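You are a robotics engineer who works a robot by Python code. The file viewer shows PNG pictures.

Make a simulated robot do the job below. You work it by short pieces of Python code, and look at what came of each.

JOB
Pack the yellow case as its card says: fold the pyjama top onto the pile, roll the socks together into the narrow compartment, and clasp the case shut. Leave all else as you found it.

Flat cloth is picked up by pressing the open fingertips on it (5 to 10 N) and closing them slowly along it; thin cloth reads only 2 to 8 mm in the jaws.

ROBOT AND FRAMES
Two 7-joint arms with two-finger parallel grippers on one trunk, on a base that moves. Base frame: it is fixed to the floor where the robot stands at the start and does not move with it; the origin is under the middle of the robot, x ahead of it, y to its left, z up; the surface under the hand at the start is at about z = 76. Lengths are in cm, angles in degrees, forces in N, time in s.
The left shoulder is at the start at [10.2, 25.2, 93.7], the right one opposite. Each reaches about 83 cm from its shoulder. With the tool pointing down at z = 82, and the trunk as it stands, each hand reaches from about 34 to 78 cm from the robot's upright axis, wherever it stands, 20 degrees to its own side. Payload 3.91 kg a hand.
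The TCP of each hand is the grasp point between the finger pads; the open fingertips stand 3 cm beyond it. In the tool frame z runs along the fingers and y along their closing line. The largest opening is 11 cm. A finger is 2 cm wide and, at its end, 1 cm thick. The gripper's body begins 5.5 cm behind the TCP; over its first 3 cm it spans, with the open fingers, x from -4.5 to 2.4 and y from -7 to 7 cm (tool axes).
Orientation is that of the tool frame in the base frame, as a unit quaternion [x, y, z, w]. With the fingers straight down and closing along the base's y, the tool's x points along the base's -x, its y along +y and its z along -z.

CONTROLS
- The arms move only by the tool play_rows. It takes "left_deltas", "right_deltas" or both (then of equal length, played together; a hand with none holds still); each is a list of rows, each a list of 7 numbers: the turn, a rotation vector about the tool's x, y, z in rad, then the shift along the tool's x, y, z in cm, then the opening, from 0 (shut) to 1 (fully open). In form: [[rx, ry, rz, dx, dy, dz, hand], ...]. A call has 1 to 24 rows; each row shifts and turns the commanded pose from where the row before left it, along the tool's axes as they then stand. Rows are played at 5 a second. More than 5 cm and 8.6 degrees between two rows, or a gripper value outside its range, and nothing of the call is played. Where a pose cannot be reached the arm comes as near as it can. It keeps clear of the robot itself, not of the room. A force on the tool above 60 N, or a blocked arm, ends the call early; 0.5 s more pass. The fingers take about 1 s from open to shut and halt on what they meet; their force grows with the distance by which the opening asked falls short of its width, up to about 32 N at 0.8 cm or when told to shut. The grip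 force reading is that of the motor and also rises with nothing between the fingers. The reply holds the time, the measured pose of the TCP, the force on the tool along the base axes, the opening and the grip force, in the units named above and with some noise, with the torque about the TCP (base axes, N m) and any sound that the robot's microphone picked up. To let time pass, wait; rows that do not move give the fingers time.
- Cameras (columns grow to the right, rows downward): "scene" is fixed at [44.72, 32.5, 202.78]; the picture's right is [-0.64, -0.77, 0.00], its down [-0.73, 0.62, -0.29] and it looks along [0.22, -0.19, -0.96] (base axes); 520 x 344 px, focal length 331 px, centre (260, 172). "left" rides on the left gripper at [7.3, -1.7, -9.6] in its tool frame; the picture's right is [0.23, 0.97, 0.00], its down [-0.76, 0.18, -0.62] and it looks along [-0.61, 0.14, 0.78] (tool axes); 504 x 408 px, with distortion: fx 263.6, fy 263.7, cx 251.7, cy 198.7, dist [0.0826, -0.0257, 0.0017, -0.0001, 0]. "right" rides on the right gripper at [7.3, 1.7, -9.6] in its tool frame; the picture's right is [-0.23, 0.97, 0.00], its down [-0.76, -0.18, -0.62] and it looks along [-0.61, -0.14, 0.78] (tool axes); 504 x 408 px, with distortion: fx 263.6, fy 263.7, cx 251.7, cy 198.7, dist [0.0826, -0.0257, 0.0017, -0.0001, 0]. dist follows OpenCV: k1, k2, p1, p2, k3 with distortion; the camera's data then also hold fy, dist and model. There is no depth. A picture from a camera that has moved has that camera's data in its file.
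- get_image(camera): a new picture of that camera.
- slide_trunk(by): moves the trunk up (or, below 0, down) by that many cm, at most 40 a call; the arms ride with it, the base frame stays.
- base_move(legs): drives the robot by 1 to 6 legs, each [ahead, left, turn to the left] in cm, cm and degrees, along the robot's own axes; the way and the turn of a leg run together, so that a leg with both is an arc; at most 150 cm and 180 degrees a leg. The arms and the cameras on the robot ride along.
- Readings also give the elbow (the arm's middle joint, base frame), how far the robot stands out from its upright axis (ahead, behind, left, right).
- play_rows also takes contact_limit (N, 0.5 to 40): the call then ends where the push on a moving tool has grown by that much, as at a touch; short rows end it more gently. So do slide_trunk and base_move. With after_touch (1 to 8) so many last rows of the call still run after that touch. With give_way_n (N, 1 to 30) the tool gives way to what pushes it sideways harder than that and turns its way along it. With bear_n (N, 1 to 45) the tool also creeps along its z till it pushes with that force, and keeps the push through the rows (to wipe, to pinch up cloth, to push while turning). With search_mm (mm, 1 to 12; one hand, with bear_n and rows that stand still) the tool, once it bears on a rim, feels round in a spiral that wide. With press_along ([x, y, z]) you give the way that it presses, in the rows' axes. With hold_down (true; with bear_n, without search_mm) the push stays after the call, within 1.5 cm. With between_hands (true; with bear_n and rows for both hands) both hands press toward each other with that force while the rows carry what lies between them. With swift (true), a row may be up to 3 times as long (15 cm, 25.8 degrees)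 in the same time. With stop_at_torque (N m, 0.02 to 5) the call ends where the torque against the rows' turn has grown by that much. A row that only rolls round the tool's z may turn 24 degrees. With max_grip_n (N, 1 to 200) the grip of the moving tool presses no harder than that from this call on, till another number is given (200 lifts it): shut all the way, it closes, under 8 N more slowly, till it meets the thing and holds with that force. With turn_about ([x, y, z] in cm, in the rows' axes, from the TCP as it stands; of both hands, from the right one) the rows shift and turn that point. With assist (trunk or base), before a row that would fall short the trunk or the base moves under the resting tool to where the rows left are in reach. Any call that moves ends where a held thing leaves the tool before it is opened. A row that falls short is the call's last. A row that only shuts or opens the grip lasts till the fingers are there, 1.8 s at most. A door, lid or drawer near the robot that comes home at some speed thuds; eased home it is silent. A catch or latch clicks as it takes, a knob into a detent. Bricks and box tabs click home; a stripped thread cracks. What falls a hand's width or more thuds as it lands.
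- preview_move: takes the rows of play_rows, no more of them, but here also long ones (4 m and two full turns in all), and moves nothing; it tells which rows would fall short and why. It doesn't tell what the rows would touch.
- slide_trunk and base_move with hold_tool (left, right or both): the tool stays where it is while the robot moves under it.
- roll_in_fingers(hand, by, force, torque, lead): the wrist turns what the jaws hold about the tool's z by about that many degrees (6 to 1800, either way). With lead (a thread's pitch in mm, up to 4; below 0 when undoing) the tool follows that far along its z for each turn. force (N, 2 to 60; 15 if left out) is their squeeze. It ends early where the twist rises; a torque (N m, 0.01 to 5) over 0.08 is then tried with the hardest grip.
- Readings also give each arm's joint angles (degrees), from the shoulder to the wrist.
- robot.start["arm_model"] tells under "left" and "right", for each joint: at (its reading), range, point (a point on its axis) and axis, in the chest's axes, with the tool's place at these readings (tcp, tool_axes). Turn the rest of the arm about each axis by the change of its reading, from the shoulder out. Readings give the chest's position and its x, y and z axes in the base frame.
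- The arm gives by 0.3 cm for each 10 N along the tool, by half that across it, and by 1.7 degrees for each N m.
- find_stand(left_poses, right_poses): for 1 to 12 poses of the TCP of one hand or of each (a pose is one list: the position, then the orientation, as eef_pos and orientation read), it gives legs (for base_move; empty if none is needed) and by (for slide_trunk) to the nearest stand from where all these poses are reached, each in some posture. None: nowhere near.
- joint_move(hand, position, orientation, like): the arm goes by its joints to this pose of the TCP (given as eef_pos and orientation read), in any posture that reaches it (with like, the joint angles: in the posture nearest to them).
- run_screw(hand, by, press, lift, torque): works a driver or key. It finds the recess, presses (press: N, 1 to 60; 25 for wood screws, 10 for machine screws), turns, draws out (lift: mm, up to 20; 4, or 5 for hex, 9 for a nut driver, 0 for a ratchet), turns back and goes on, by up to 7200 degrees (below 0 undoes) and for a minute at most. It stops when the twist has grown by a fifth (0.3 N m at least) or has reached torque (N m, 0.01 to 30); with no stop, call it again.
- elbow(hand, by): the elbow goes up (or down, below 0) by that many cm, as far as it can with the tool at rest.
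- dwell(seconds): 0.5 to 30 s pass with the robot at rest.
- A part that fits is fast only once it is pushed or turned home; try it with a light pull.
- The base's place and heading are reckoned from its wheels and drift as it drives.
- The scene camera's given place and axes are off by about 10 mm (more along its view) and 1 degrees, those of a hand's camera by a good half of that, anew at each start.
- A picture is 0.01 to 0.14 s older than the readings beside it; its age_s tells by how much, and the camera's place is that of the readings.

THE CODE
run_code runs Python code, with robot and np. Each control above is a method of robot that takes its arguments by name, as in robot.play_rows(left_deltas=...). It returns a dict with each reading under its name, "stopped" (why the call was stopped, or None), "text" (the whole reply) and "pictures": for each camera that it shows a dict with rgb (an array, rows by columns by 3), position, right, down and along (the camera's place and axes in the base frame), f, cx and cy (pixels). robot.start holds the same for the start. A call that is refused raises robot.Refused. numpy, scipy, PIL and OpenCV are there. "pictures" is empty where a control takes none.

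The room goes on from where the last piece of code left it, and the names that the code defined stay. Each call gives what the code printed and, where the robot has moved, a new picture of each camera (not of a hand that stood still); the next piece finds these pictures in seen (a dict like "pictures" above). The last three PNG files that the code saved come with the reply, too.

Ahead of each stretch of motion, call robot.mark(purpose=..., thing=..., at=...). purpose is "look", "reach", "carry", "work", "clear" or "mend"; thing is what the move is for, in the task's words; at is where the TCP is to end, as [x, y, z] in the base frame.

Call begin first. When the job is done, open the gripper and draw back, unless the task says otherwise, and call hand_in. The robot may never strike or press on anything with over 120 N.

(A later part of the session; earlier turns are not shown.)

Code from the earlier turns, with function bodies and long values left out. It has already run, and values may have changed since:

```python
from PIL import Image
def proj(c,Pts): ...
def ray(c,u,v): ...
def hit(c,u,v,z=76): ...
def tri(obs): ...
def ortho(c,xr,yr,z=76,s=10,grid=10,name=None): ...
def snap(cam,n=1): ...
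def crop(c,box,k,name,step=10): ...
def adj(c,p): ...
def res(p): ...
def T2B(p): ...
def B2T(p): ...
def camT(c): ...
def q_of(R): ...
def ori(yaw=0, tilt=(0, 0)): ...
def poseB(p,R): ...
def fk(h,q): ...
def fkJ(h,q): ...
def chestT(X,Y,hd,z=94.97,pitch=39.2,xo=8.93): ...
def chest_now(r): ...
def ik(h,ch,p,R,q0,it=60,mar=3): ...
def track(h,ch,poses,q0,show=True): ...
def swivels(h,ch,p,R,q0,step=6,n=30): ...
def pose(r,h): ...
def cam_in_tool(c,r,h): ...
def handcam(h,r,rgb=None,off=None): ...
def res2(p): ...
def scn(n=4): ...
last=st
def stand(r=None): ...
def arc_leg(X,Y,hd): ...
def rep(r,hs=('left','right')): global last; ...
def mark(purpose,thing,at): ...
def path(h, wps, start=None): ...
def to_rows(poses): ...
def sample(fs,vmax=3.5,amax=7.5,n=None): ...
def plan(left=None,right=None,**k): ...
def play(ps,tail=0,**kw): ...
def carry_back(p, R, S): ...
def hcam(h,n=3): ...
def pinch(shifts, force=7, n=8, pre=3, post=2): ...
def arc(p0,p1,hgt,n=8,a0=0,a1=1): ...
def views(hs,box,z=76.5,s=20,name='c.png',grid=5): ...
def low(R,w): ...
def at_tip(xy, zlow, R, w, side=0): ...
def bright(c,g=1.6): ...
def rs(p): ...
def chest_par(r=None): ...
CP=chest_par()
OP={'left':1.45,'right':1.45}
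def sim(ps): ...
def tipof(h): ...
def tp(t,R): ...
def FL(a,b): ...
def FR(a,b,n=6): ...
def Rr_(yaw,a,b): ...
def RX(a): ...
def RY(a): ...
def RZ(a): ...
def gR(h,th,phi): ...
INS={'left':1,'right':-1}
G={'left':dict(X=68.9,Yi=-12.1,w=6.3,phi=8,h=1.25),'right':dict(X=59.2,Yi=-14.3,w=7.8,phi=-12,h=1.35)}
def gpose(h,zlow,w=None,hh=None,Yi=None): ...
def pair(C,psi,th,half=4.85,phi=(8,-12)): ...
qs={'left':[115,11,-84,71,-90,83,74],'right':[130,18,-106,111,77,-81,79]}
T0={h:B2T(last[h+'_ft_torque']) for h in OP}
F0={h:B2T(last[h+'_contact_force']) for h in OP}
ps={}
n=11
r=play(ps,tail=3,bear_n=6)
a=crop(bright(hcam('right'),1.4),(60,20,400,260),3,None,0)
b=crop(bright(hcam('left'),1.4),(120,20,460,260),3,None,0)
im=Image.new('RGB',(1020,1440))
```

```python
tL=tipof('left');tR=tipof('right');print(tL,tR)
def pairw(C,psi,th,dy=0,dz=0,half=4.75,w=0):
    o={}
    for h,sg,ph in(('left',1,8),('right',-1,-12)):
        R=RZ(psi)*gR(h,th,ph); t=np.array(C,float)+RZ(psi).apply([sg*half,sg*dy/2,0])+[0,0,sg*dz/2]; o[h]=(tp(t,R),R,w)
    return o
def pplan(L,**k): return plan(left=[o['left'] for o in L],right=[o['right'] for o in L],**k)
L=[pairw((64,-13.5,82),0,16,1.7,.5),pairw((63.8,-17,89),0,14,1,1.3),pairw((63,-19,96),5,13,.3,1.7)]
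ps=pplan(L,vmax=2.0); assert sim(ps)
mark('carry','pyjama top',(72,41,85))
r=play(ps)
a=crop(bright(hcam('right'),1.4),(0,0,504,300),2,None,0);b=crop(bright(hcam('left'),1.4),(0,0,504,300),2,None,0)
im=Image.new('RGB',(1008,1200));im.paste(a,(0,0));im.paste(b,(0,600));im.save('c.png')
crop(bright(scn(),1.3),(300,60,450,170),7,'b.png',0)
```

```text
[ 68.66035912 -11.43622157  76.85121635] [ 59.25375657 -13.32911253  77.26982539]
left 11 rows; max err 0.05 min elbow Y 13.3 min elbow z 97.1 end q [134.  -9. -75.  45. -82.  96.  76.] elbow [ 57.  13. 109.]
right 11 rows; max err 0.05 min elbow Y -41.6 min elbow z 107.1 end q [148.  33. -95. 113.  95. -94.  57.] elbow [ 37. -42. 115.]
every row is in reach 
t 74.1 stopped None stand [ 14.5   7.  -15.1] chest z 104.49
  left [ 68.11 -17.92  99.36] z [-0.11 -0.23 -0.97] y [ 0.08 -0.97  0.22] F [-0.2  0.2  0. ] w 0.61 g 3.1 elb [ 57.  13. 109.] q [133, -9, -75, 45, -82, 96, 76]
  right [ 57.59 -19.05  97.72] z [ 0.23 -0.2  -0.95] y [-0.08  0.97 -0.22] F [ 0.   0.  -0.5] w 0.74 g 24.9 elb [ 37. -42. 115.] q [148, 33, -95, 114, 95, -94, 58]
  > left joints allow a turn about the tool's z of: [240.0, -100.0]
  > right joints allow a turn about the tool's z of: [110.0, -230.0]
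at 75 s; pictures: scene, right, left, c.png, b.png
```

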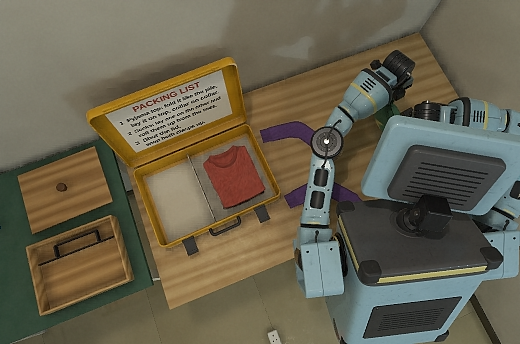

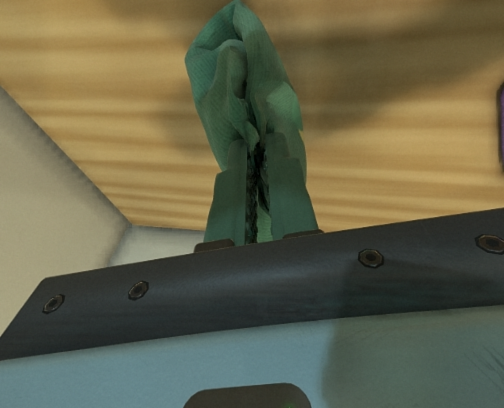

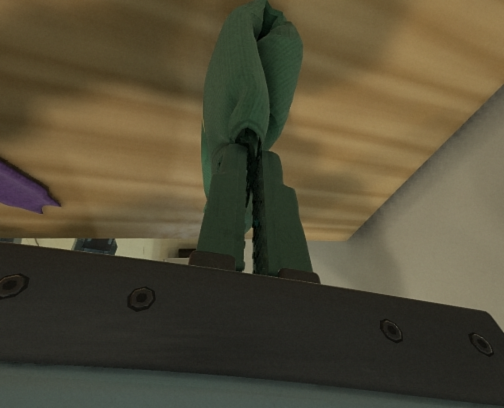

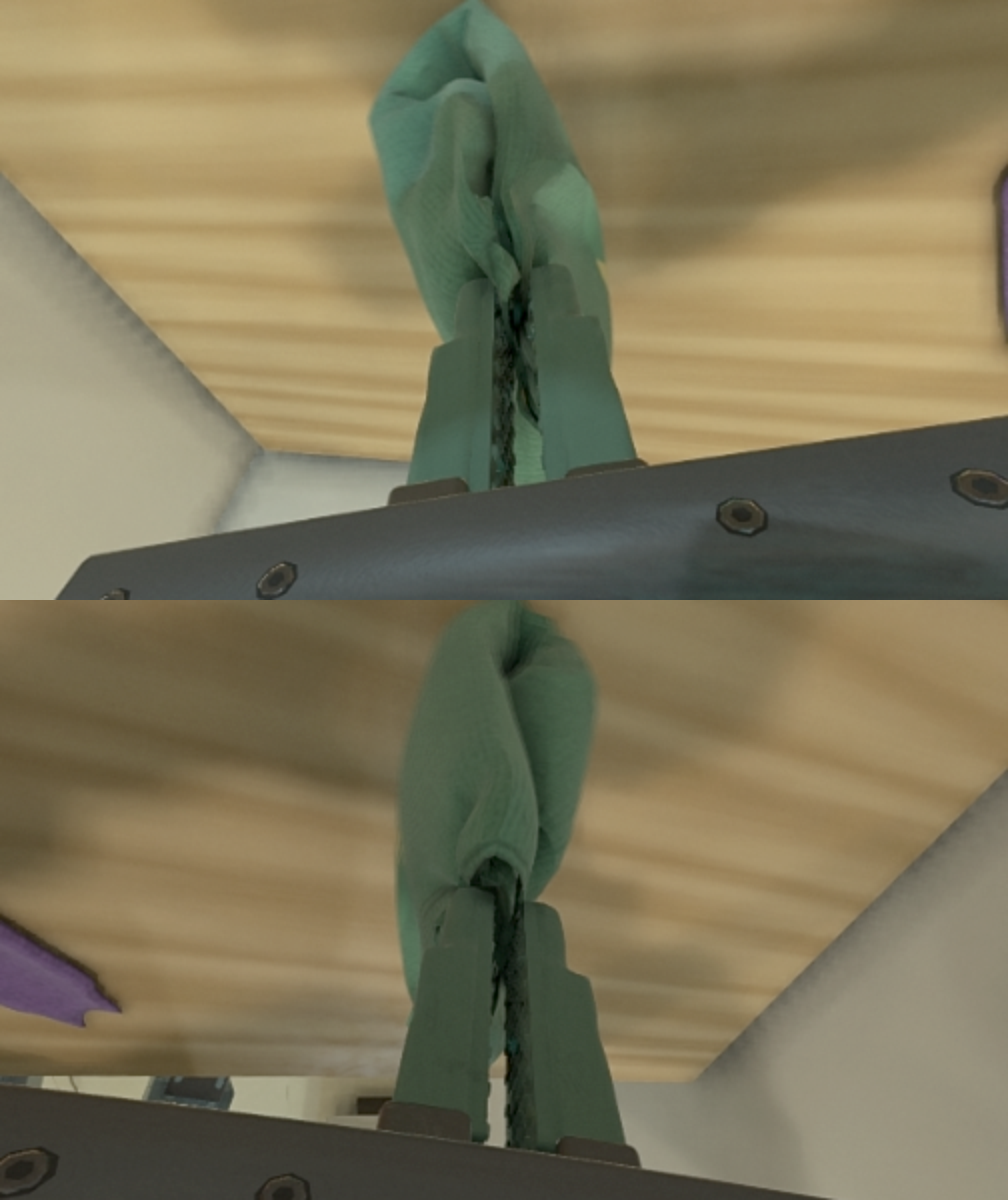

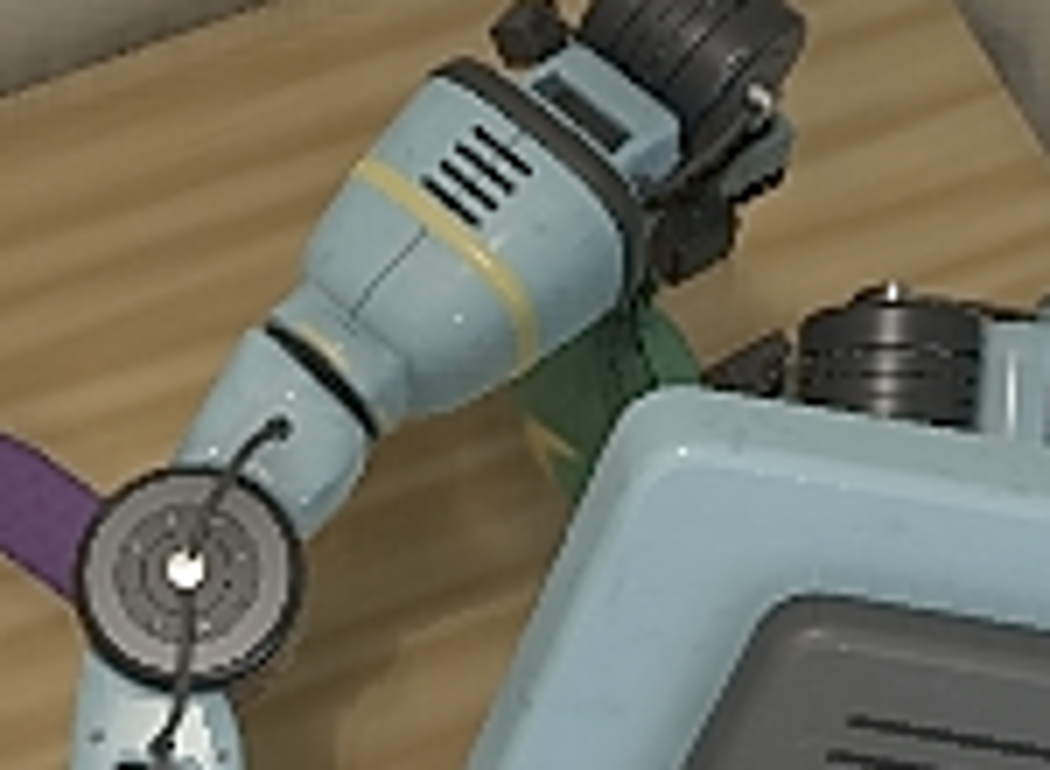

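```python
S4=(17,19,12)
Cb,Rb=carry_back((60,40.6,106.5),RZ(93.6),S4); psib=Rb.as_euler('xyz',degrees=True)[2]; print(Cb,psib)
L=[pairw((62.5,-12,102),25,14,0,1.7),pairw((61,-1,105.5),48,16,0,1.7),pairw(Cb,psib,16,0,1.7)]
ps=pplan(L,vmax=2.8,amax=6); assert sim(ps)
r=play(ps)
assert not r['stopped'] and 'out of reach' not in r['text']
r=robot.base_move(legs=[arc_leg(*S4)]); rep(r); print(r['stands out'])
cs=views(['scene','left','right'],((45,90),(22,62)),80,14)
```

```text
[ 62.56983137   6.65007839 106.5       ] 66.5
left 12 rows; max err 0.00 min elbow Y 13.1 min elbow z 109.4 end q [143.  43. -67. 109. -75. 103. 151.] elbow [ 58.  43. 113.]
right 12 rows; max err 0.00 min elbow Y -41.7 min elbow z 115.1 end q [152.   7. -80.  93. 101. -91.   6.] elbow [ 44. -28. 119.]
every row is in reach 
t 79.1 stopped None stand [ 14.5   7.  -15.1] chest z 104.41
  left [ 63.98  11.81 110.16] z [ 0.19 -0.24 -0.95] y [ 0.88 -0.38  0.28] F [-0.1 -0.1 -0.2] w 0.58 g 3.5 elb [ 57.  44. 114.] q [146, 44, -72, 109, -73, 100, 150]
  right [ 59.73   2.02 108.58] z [ 0.33  0.08 -0.94] y [-0.88  0.39 -0.27] F [ 0.1  0.6 -1.1] w 0.7 g 23.0 elb [ 44. -28. 119.] q [152, 6, -80, 92, 101, -91, 6]
  > left joints allow a turn about the tool's z of: [320.0, -20.0]
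  > right joints allow a turn about the tool's z of: [170.0, -180.0]
t 81.2 stopped None stand [16.7 19.1 10.7] chest z 104.42
  left [ 59.54  45.09 110.15] z [ 0.28 -0.13 -0.95] y [0.96 0.04 0.28] F [ 0.1  0.3 -0.2] w 0.58 g 3.6 elb [ 39.  71. 114.] q [146, 44, -72, 109, -73, 100, 150]
  right [ 59.94  34.44 108.58] z [ 0.26  0.22 -0.94] y [-0.96 -0.03 -0.27] F [-0.9 -0.3 -0.4] w 0.67 g 22.9 elb [ 58.   0. 119.] q [152, 7, -80, 92, 101, -91, 6]
[51.0, 32.0, 54.0, 32.0]
at 81 s; pictures: scene, right, left, c.png
```

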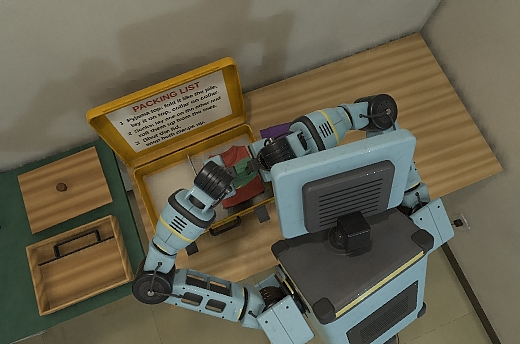

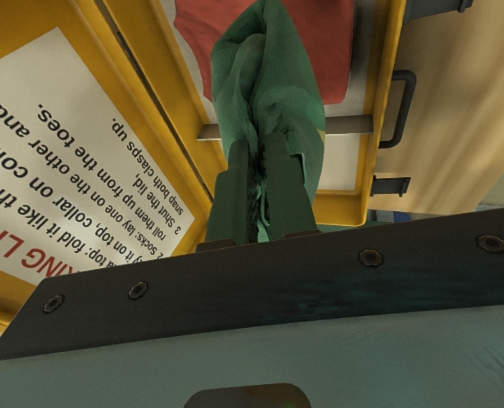

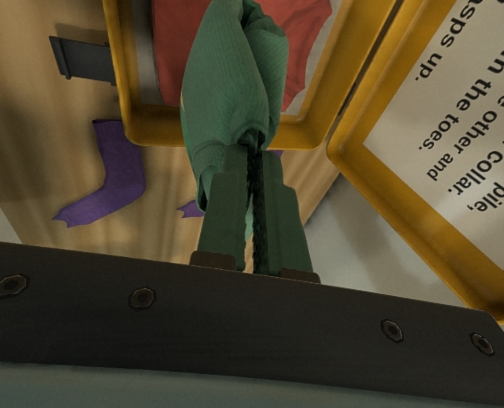

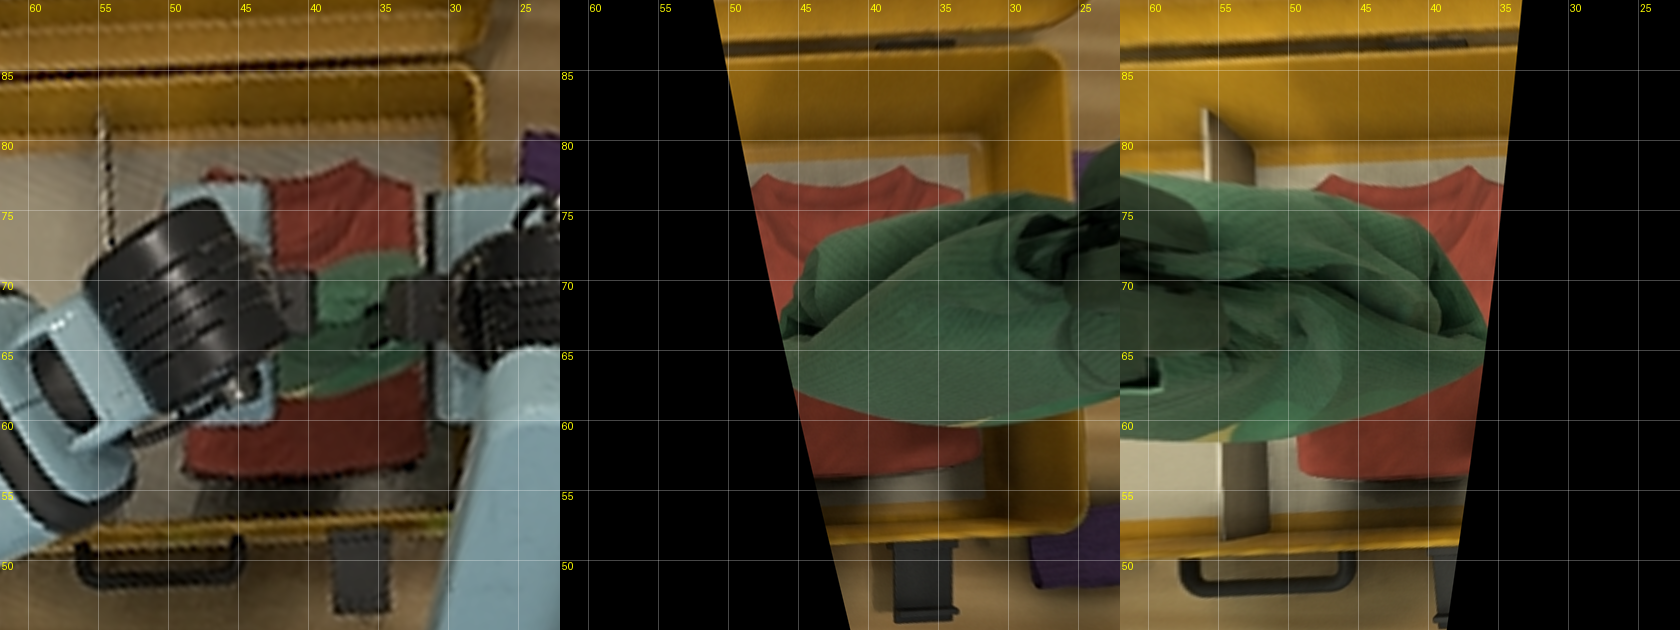

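```python
print(tipof('left'),tipof('right'))
L=[pairw((56.5,40.6,102),93.6,9,0,1.7),pairw((55.8,40.7,97.6),93.6,5,0,1.7),pairw((59.5,40.95,95.6),93.6,0,.3,1.6),pairw((64,41.2,93.6),93.6,-5,.8,1.4)]
ps=pplan(L,vmax=2.0); assert sim(ps)
r=play(ps)
cs=views(['scene','left','right'],((45,90),(22,62)),81,14)
```

```text
[ 60.37124126  44.68670026 107.29675703] [ 60.72276569  35.09024189 105.75879758]
left 11 rows; max err 0.05 min elbow Y 69.3 min elbow z 108.1 end q [133.  40. -81.  97. -72. 101. 144.] elbow [ 43.  69. 108.]
right 11 rows; max err 0.05 min elbow Y 0.5 min elbow z 109.6 end q [134.   5. -85.  79. 106. -87.  -7.] elbow [ 62.   2. 110.]
every row is in reach 
t 83.9 stopped None stand [16.7 19.1 10.8] chest z 104.5
  left [63.51 46.28 97.21] z [-0.08 -0.15 -0.99] y [ 0.99  0.07 -0.09] F [-0.1  0.6 -0.4] w 0.45 g 31.7 elb [ 43.  69. 108.] q [132, 40, -79, 98, -73, 101, 144]
  right [65.   35.81 95.73] z [-0.1   0.2  -0.97] y [-0.99 -0.06  0.09] F [-0.7 -0.5 -0.2] w 0.67 g 22.6 elb [ 62.   2. 109.] q [134, 5, -84, 79, 105, -87, -7]
  > left joints allow a turn about the tool's z of: [320.0, -30.0]
  > right joints allow a turn about the tool's z of: [200.0, -160.0]
at 84 s; pictures: scene, right, left, c.png
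```

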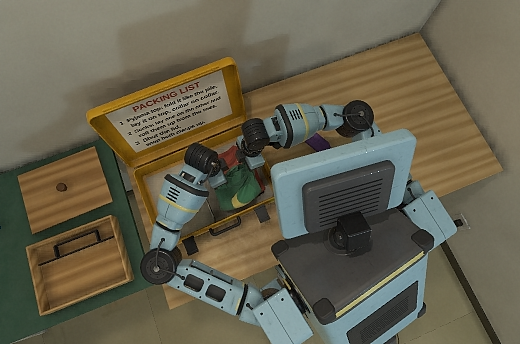

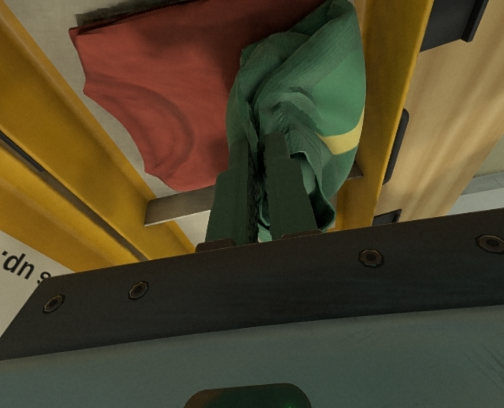

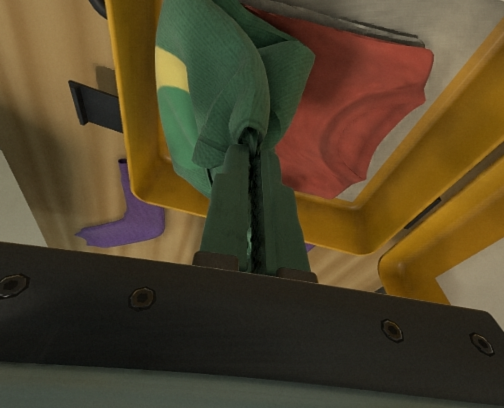

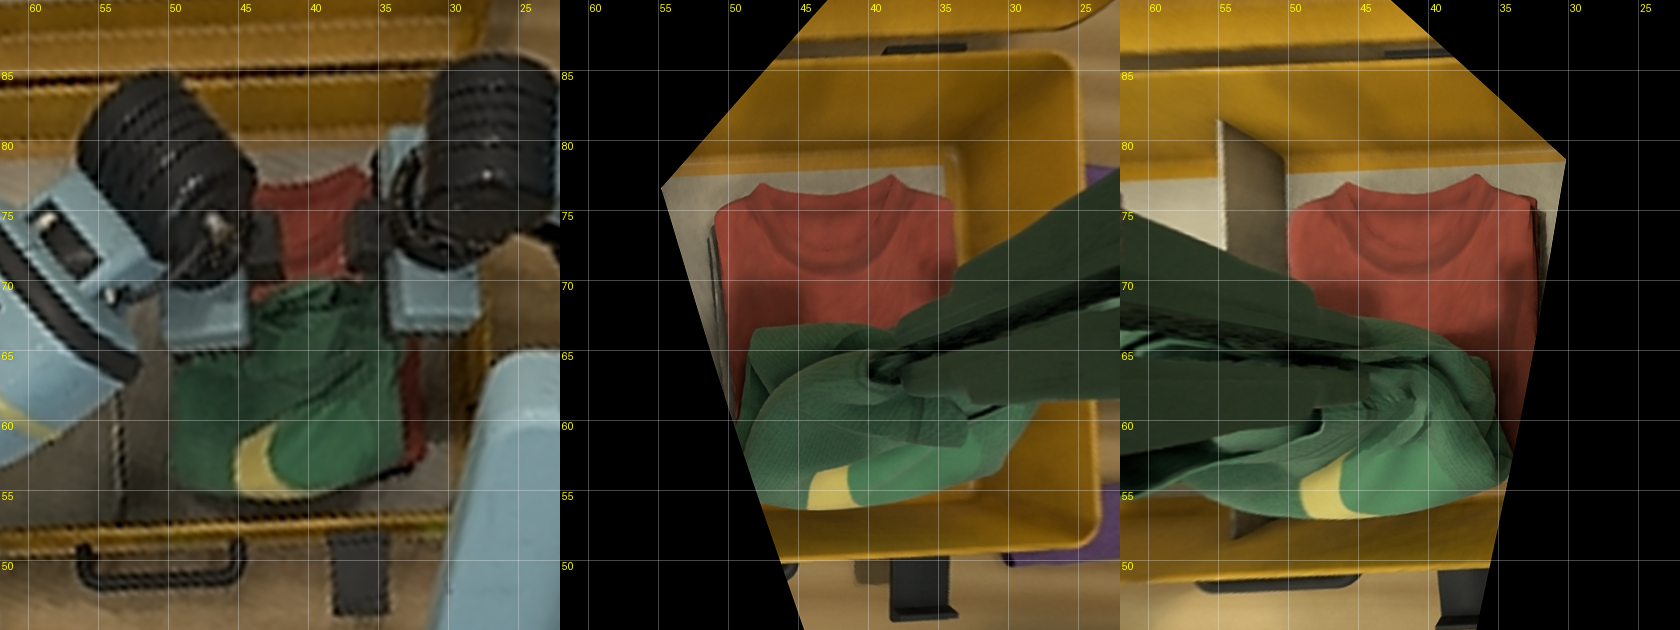

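```python
crop(bright(cs[1],1.5),(130,0,370,240),5,'a.png',0)
crop(bright(cs[2],1.5),(170,0,410,250),5,'b.png',0)
crop(bright(cs[0],1.3),(190,130,290,225),11,'c.png',0)
```

```text
at 84 s; pictures: a.png, b.png, c.png
```

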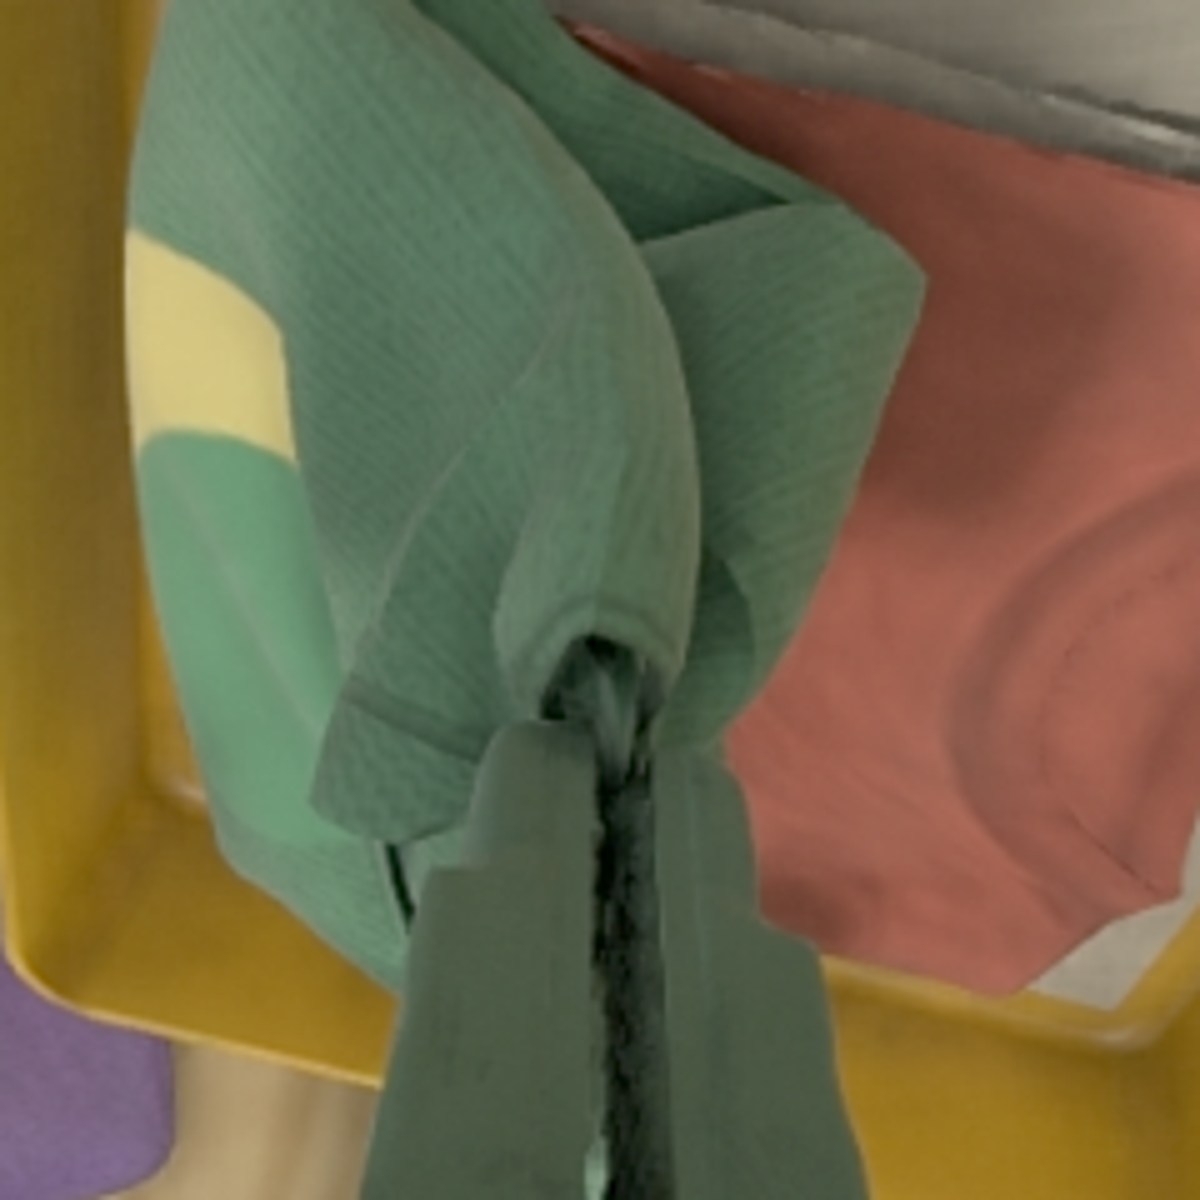

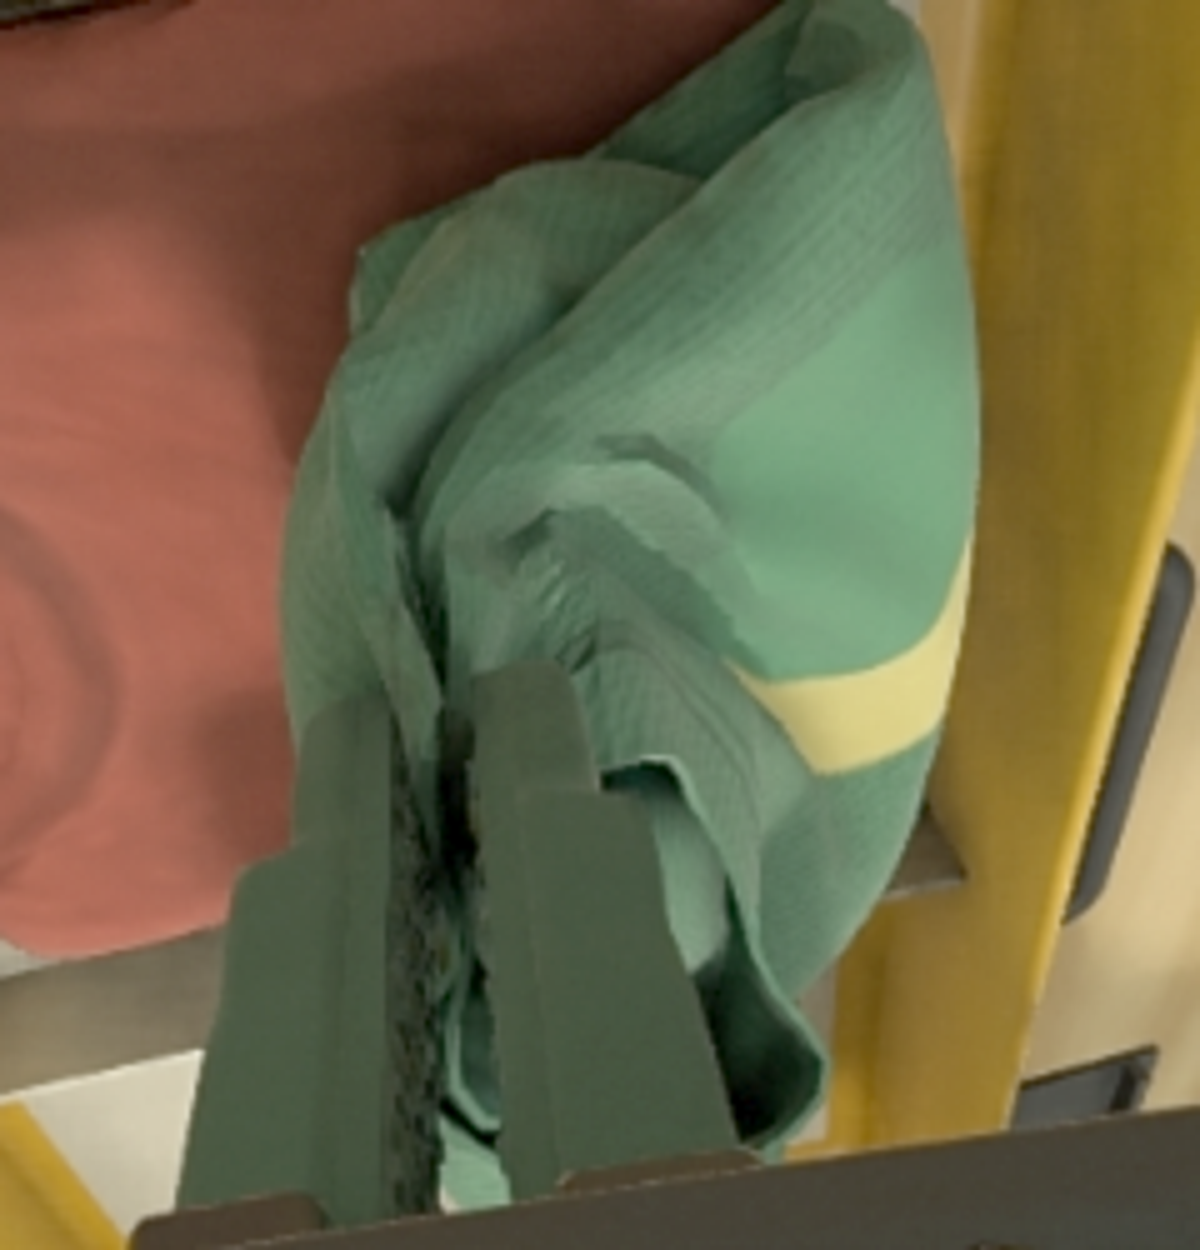

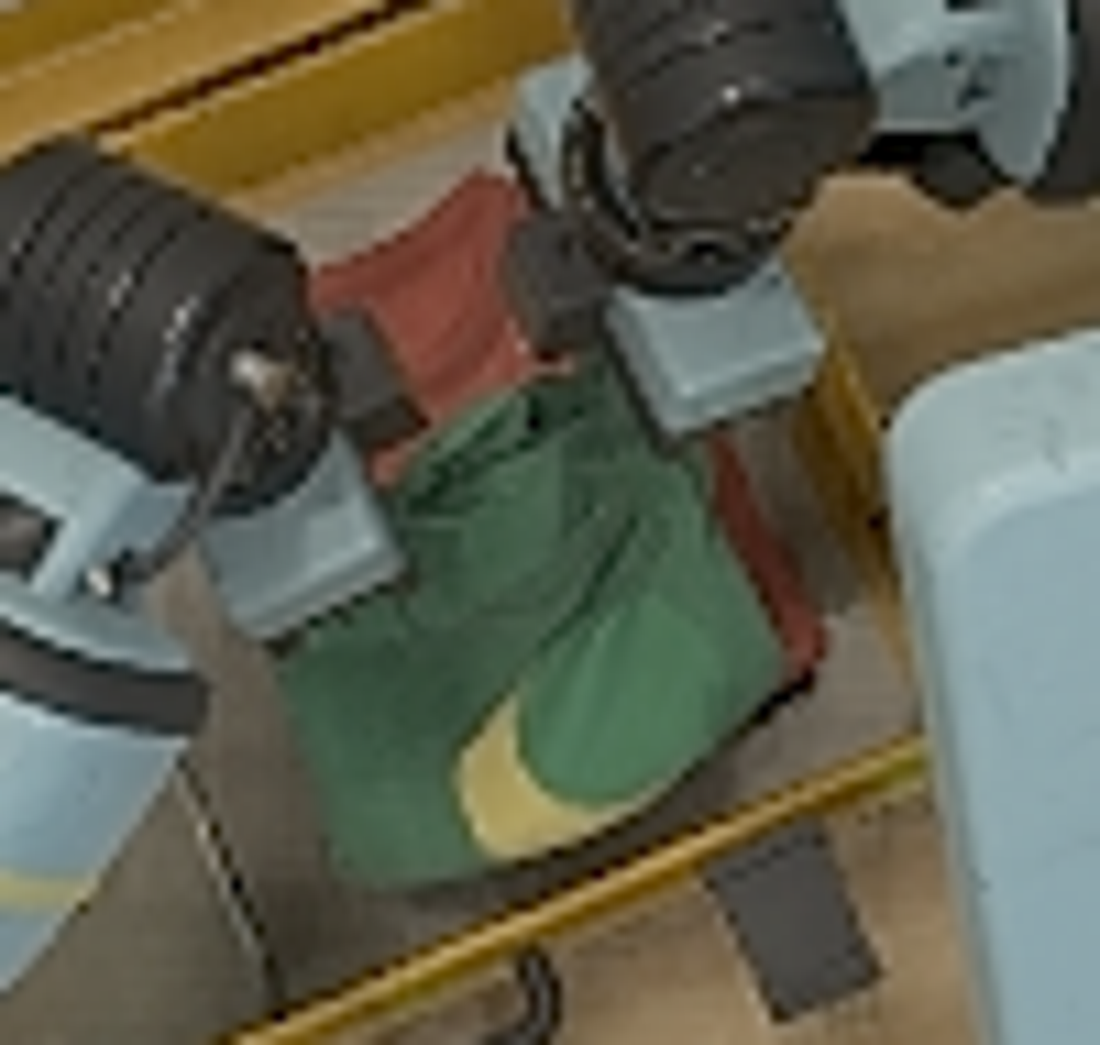

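```python
L=[pairw((68.5,41.5,90.8),93.6,-7,1.2,1.0),pairw((72,41.75,86.5),93.6,-8,1.6,.5),pairw((73,41.8,84),93.6,-8,1.7,0.2)]
ps=pplan(L,vmax=1.8); assert sim(ps)
r=play(ps)
cs=views(['scene','left','right'],((45,90),(22,62)),82,14)
crop(bright(cs[0],1.3),(190,130,290,225),11,'b.png',0)
```

```text
left 8 rows; max err 0.05 min elbow Y 64.4 min elbow z 103.4 end q [123.  29. -85.  74. -81.  96. 129.] elbow [ 48.  64. 103.]
right 8 rows; max err 0.05 min elbow Y 1.9 min elbow z 104.1 end q [125.  -3. -88.  51. 103. -85. -29.] elbow [ 61.   6. 104.]
every row is in reach 
t 86.0 stopped None stand [16.7 19.1 10.8] chest z 104.44
  left [72.21 46.95 87.06] z [-0.13 -0.14 -0.98] y [ 0.99  0.06 -0.14] F [0.1 0.6 0.2] w 0.45 g 31.9 elb [ 48.  64. 104.] q [124, 29, -86, 74, -80, 96, 129]
  right [74.56 36.57 86.93] z [-0.15  0.2  -0.97] y [-0.99 -0.06  0.14] F [-0.8  0.1  0.2] w 0.67 g 21.9 elb [ 61.   6. 104.] q [125, -3, -88, 51, 103, -85, -29]
  > left joints allow a turn about the tool's z of: [300.0, -40.0]
  > right joints allow a turn about the tool's z of: [200.0, -140.0]
at 86 s; pictures: scene, right, left, c.png, b.png
```

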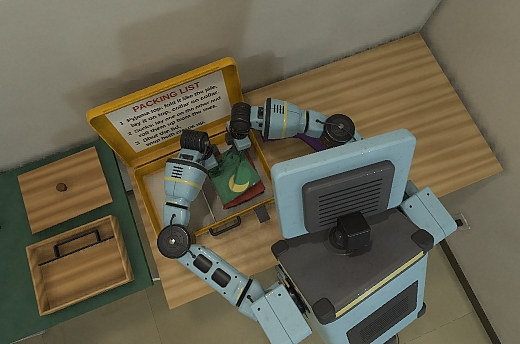

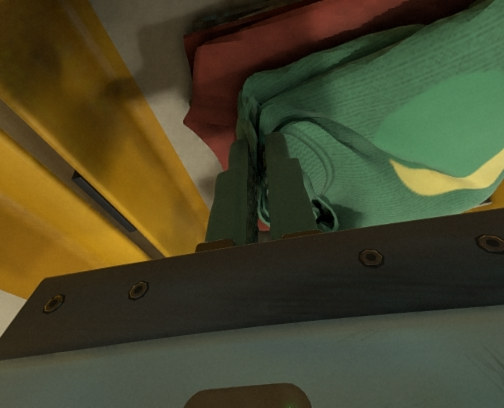

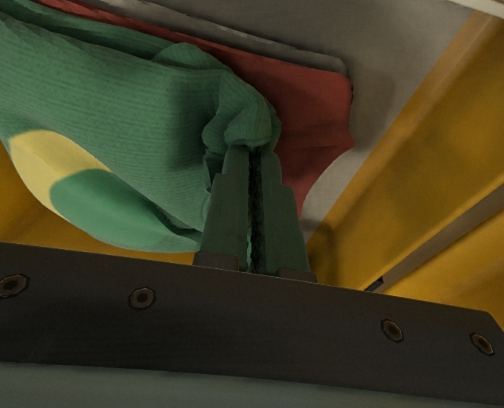

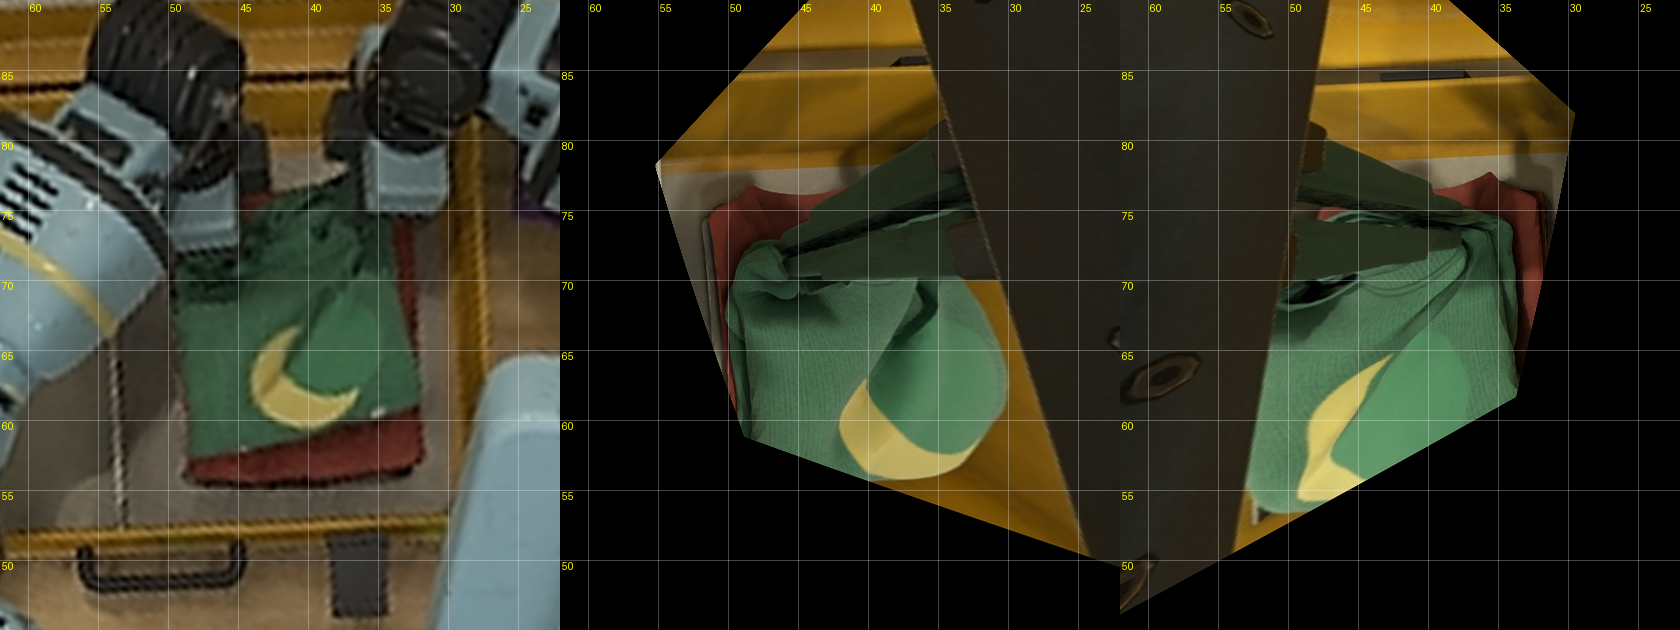

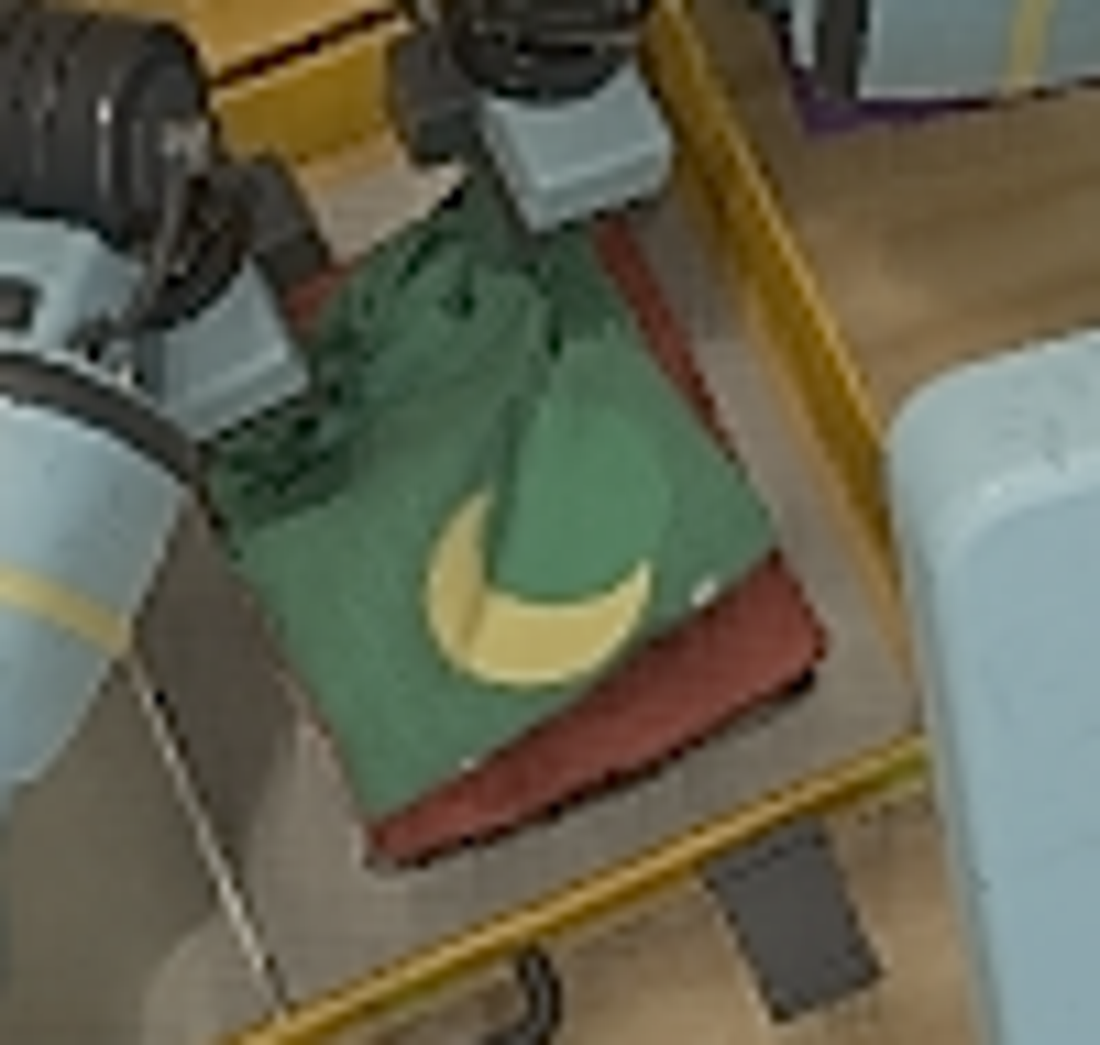

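```python
L=[pairw((70.3,41.7,83.8),93.6,-14,-0.6,0.2)]
print([ (o[0]+o[1].apply([0,0,3])).round(1) for o in L[0].values()])
ps=pplan(L,vmax=1.0); assert sim(ps)
mark('mend','pyjama top',(70.3,41.7,86.8))
r=play(ps)
cs=views(['scene','left','right'],((45,90),(22,62)),82,14)
crop(bright(cs[0],1.3),(190,130,290,225),11,'b.png',0)
```

```text
[array([70.3, 46.5, 83.9]), array([70.3, 36.9, 83.7])]
left 4 rows; max err 0.01 min elbow Y 63.9 min elbow z 103.3 end q [123.  28. -86.  71. -77. 100. 129.] elbow [ 48.  64. 103.]
right 4 rows; max err 0.05 min elbow Y 5.3 min elbow z 103.5 end q [124.  -1. -87.  57. 106. -87. -24.] elbow [ 62.   5. 103.]
every row is in reach 
t 87.8 stopped None stand [16.7 19.1 10.8] chest z 104.44
  left [70.99 46.99 86.78] z [-0.23 -0.16 -0.96] y [ 0.97  0.06 -0.24] F [0.4 0.  0.8] w 0.42 g 32.3 elb [ 48.  64. 103.] q [123, 28, -86, 71, -77, 100, 129]
  right [71.11 36.38 86.59] z [-0.25  0.19 -0.95] y [-0.97 -0.06  0.24] F [0.8 0.6 0.8] w 0.67 g 22.2 elb [ 62.   5. 103.] q [124, -1, -86, 56, 105, -88, -24]
  > left joints allow a turn about the tool's z of: [300.0, -40.0]
  > right joints allow a turn about the tool's z of: [200.0, -140.0]
at 88 s; pictures: scene, right, left, c.png, b.png
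```

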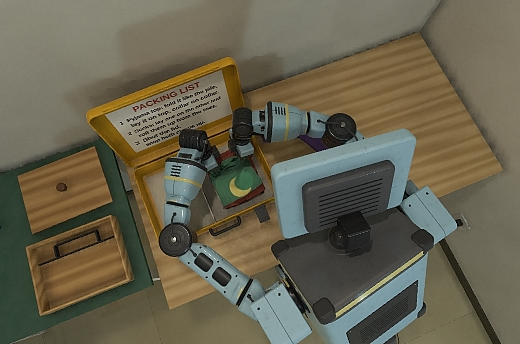

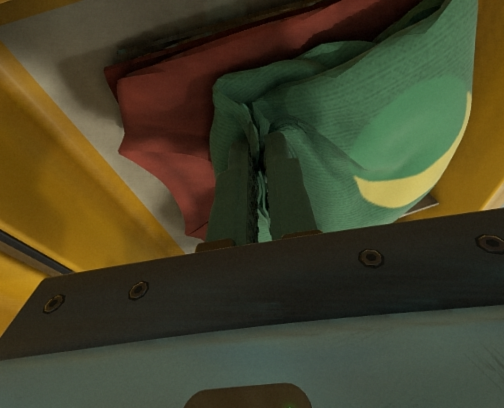

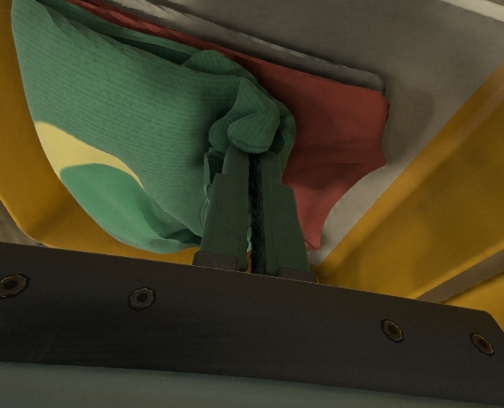

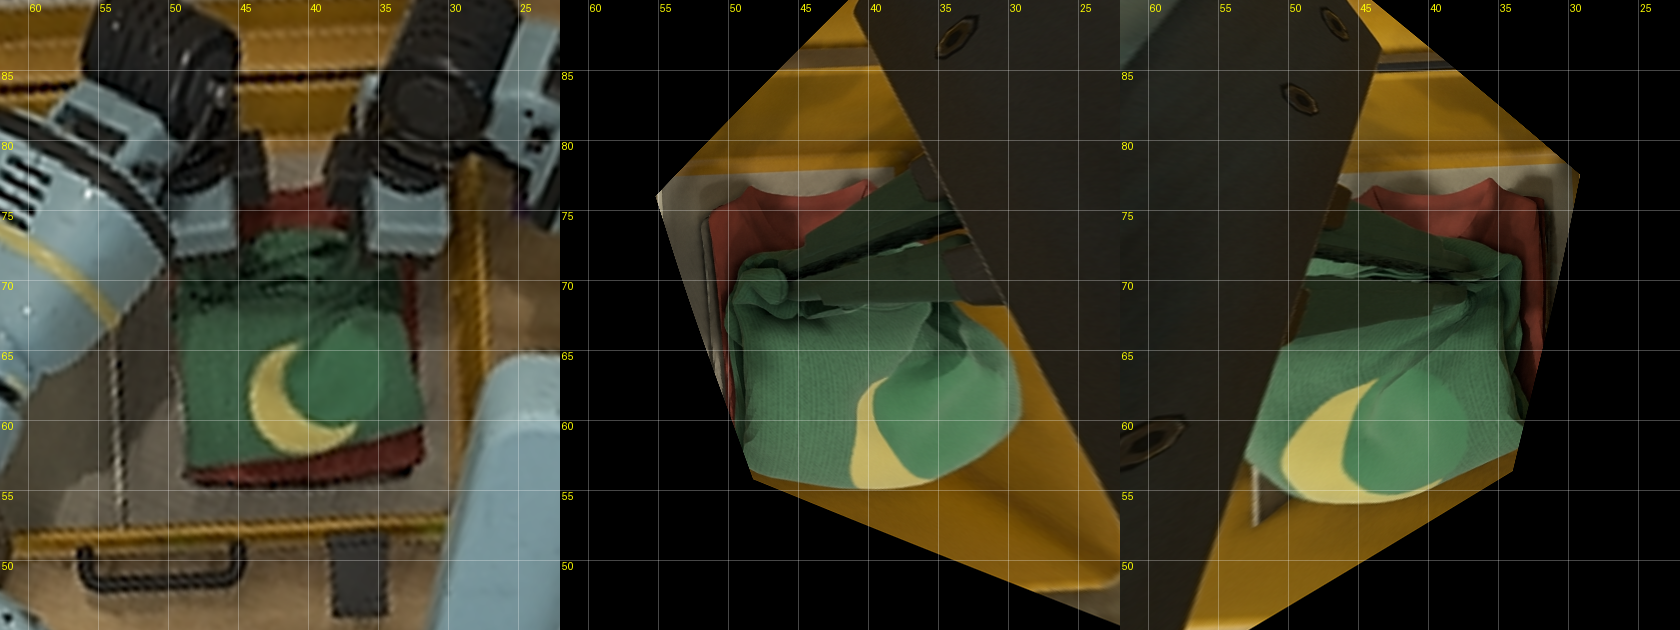

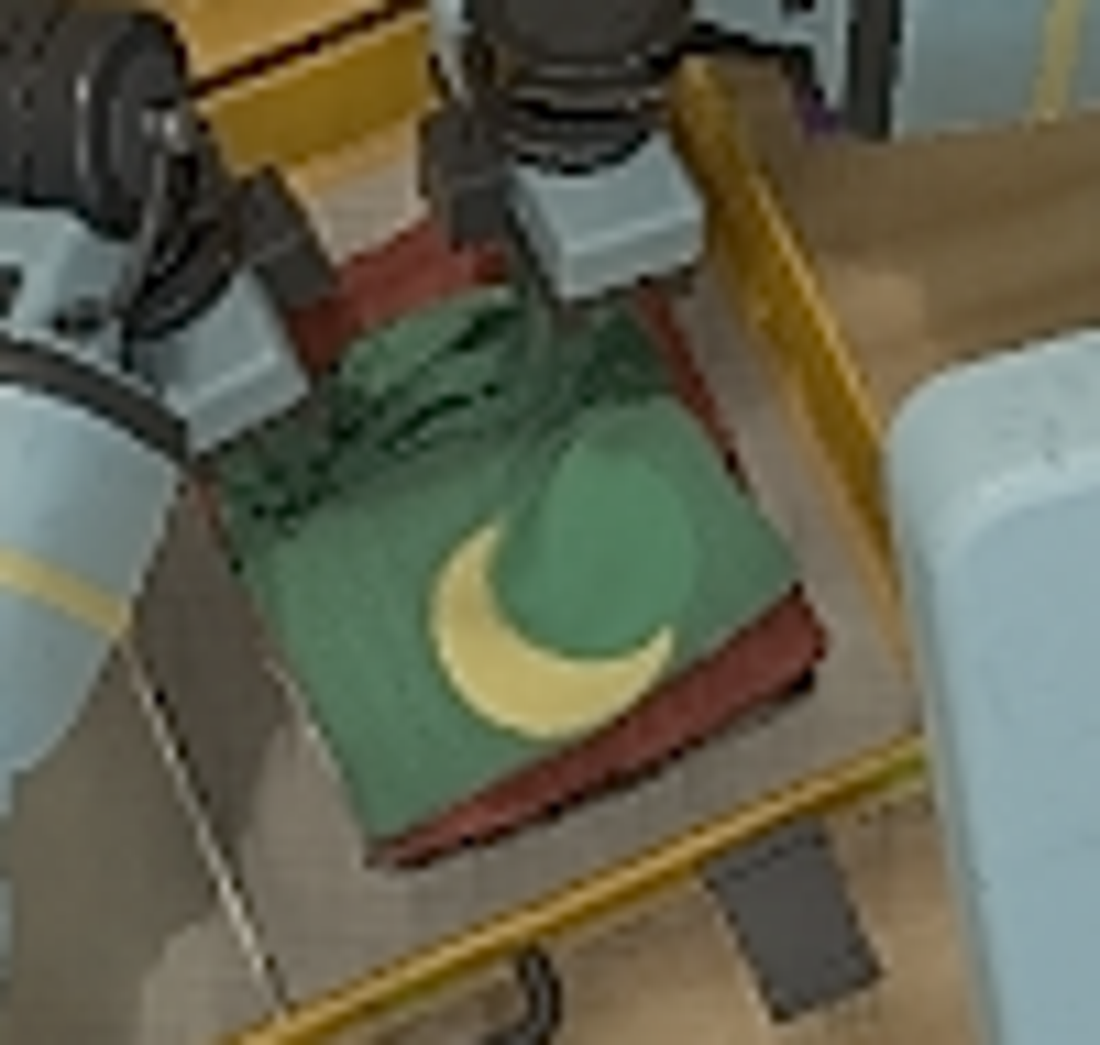

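```python
L=[pairw((67,41.5,90),93.6,-8,-.6,.8),pairw((60,41,97),93.6,0,-.3,1.4),pairw((55.2,40.7,99.5),93.6,3,0,1.5)]
ps=pplan(L,vmax=2.2); assert sim(ps)
mark('mend','pyjama top',(70,41.7,87))
r=play(ps)
cs=views(['scene','left','right'],((45,90),(22,62)),82,14)
```

```text
left 11 rows; max err 0.05 min elbow Y 63.9 min elbow z 103.2 end q [140.  49. -74. 117. -66. 101. 156.] elbow [ 38.  73. 111.]
right 11 rows; max err 0.00 min elbow Y 1.4 min elbow z 103.3 end q [143.   5. -80.  98. 105. -88.  12.] elbow [ 60.   2. 115.]
every row is in reach 
t 90.7 stopped None stand [16.7 19.1 10.8] chest z 104.43
  left [ 54.72  45.83 103.14] z [ 0.06 -0.13 -0.99] y [1.   0.06 0.05] F [ 0.5  0.6 -0.5] w 0.42 g 31.7 elb [ 38.  73. 111.] q [140, 49, -74, 118, -66, 101, 156]
  right [ 55.38  35.15 101.6 ] z [ 0.04  0.21 -0.98] y [-1.   -0.06 -0.05] F [-0.2  0.3 -0.7] w 0.64 g 22.3 elb [ 60.   1. 115.] q [143, 6, -80, 98, 105, -87, 12]
  > left joints allow a turn about the tool's z of: [330.0, -20.0]
  > right joints allow a turn about the tool's z of: [170.0, -180.0]
at 91 s; pictures: scene, right, left, c.png
```

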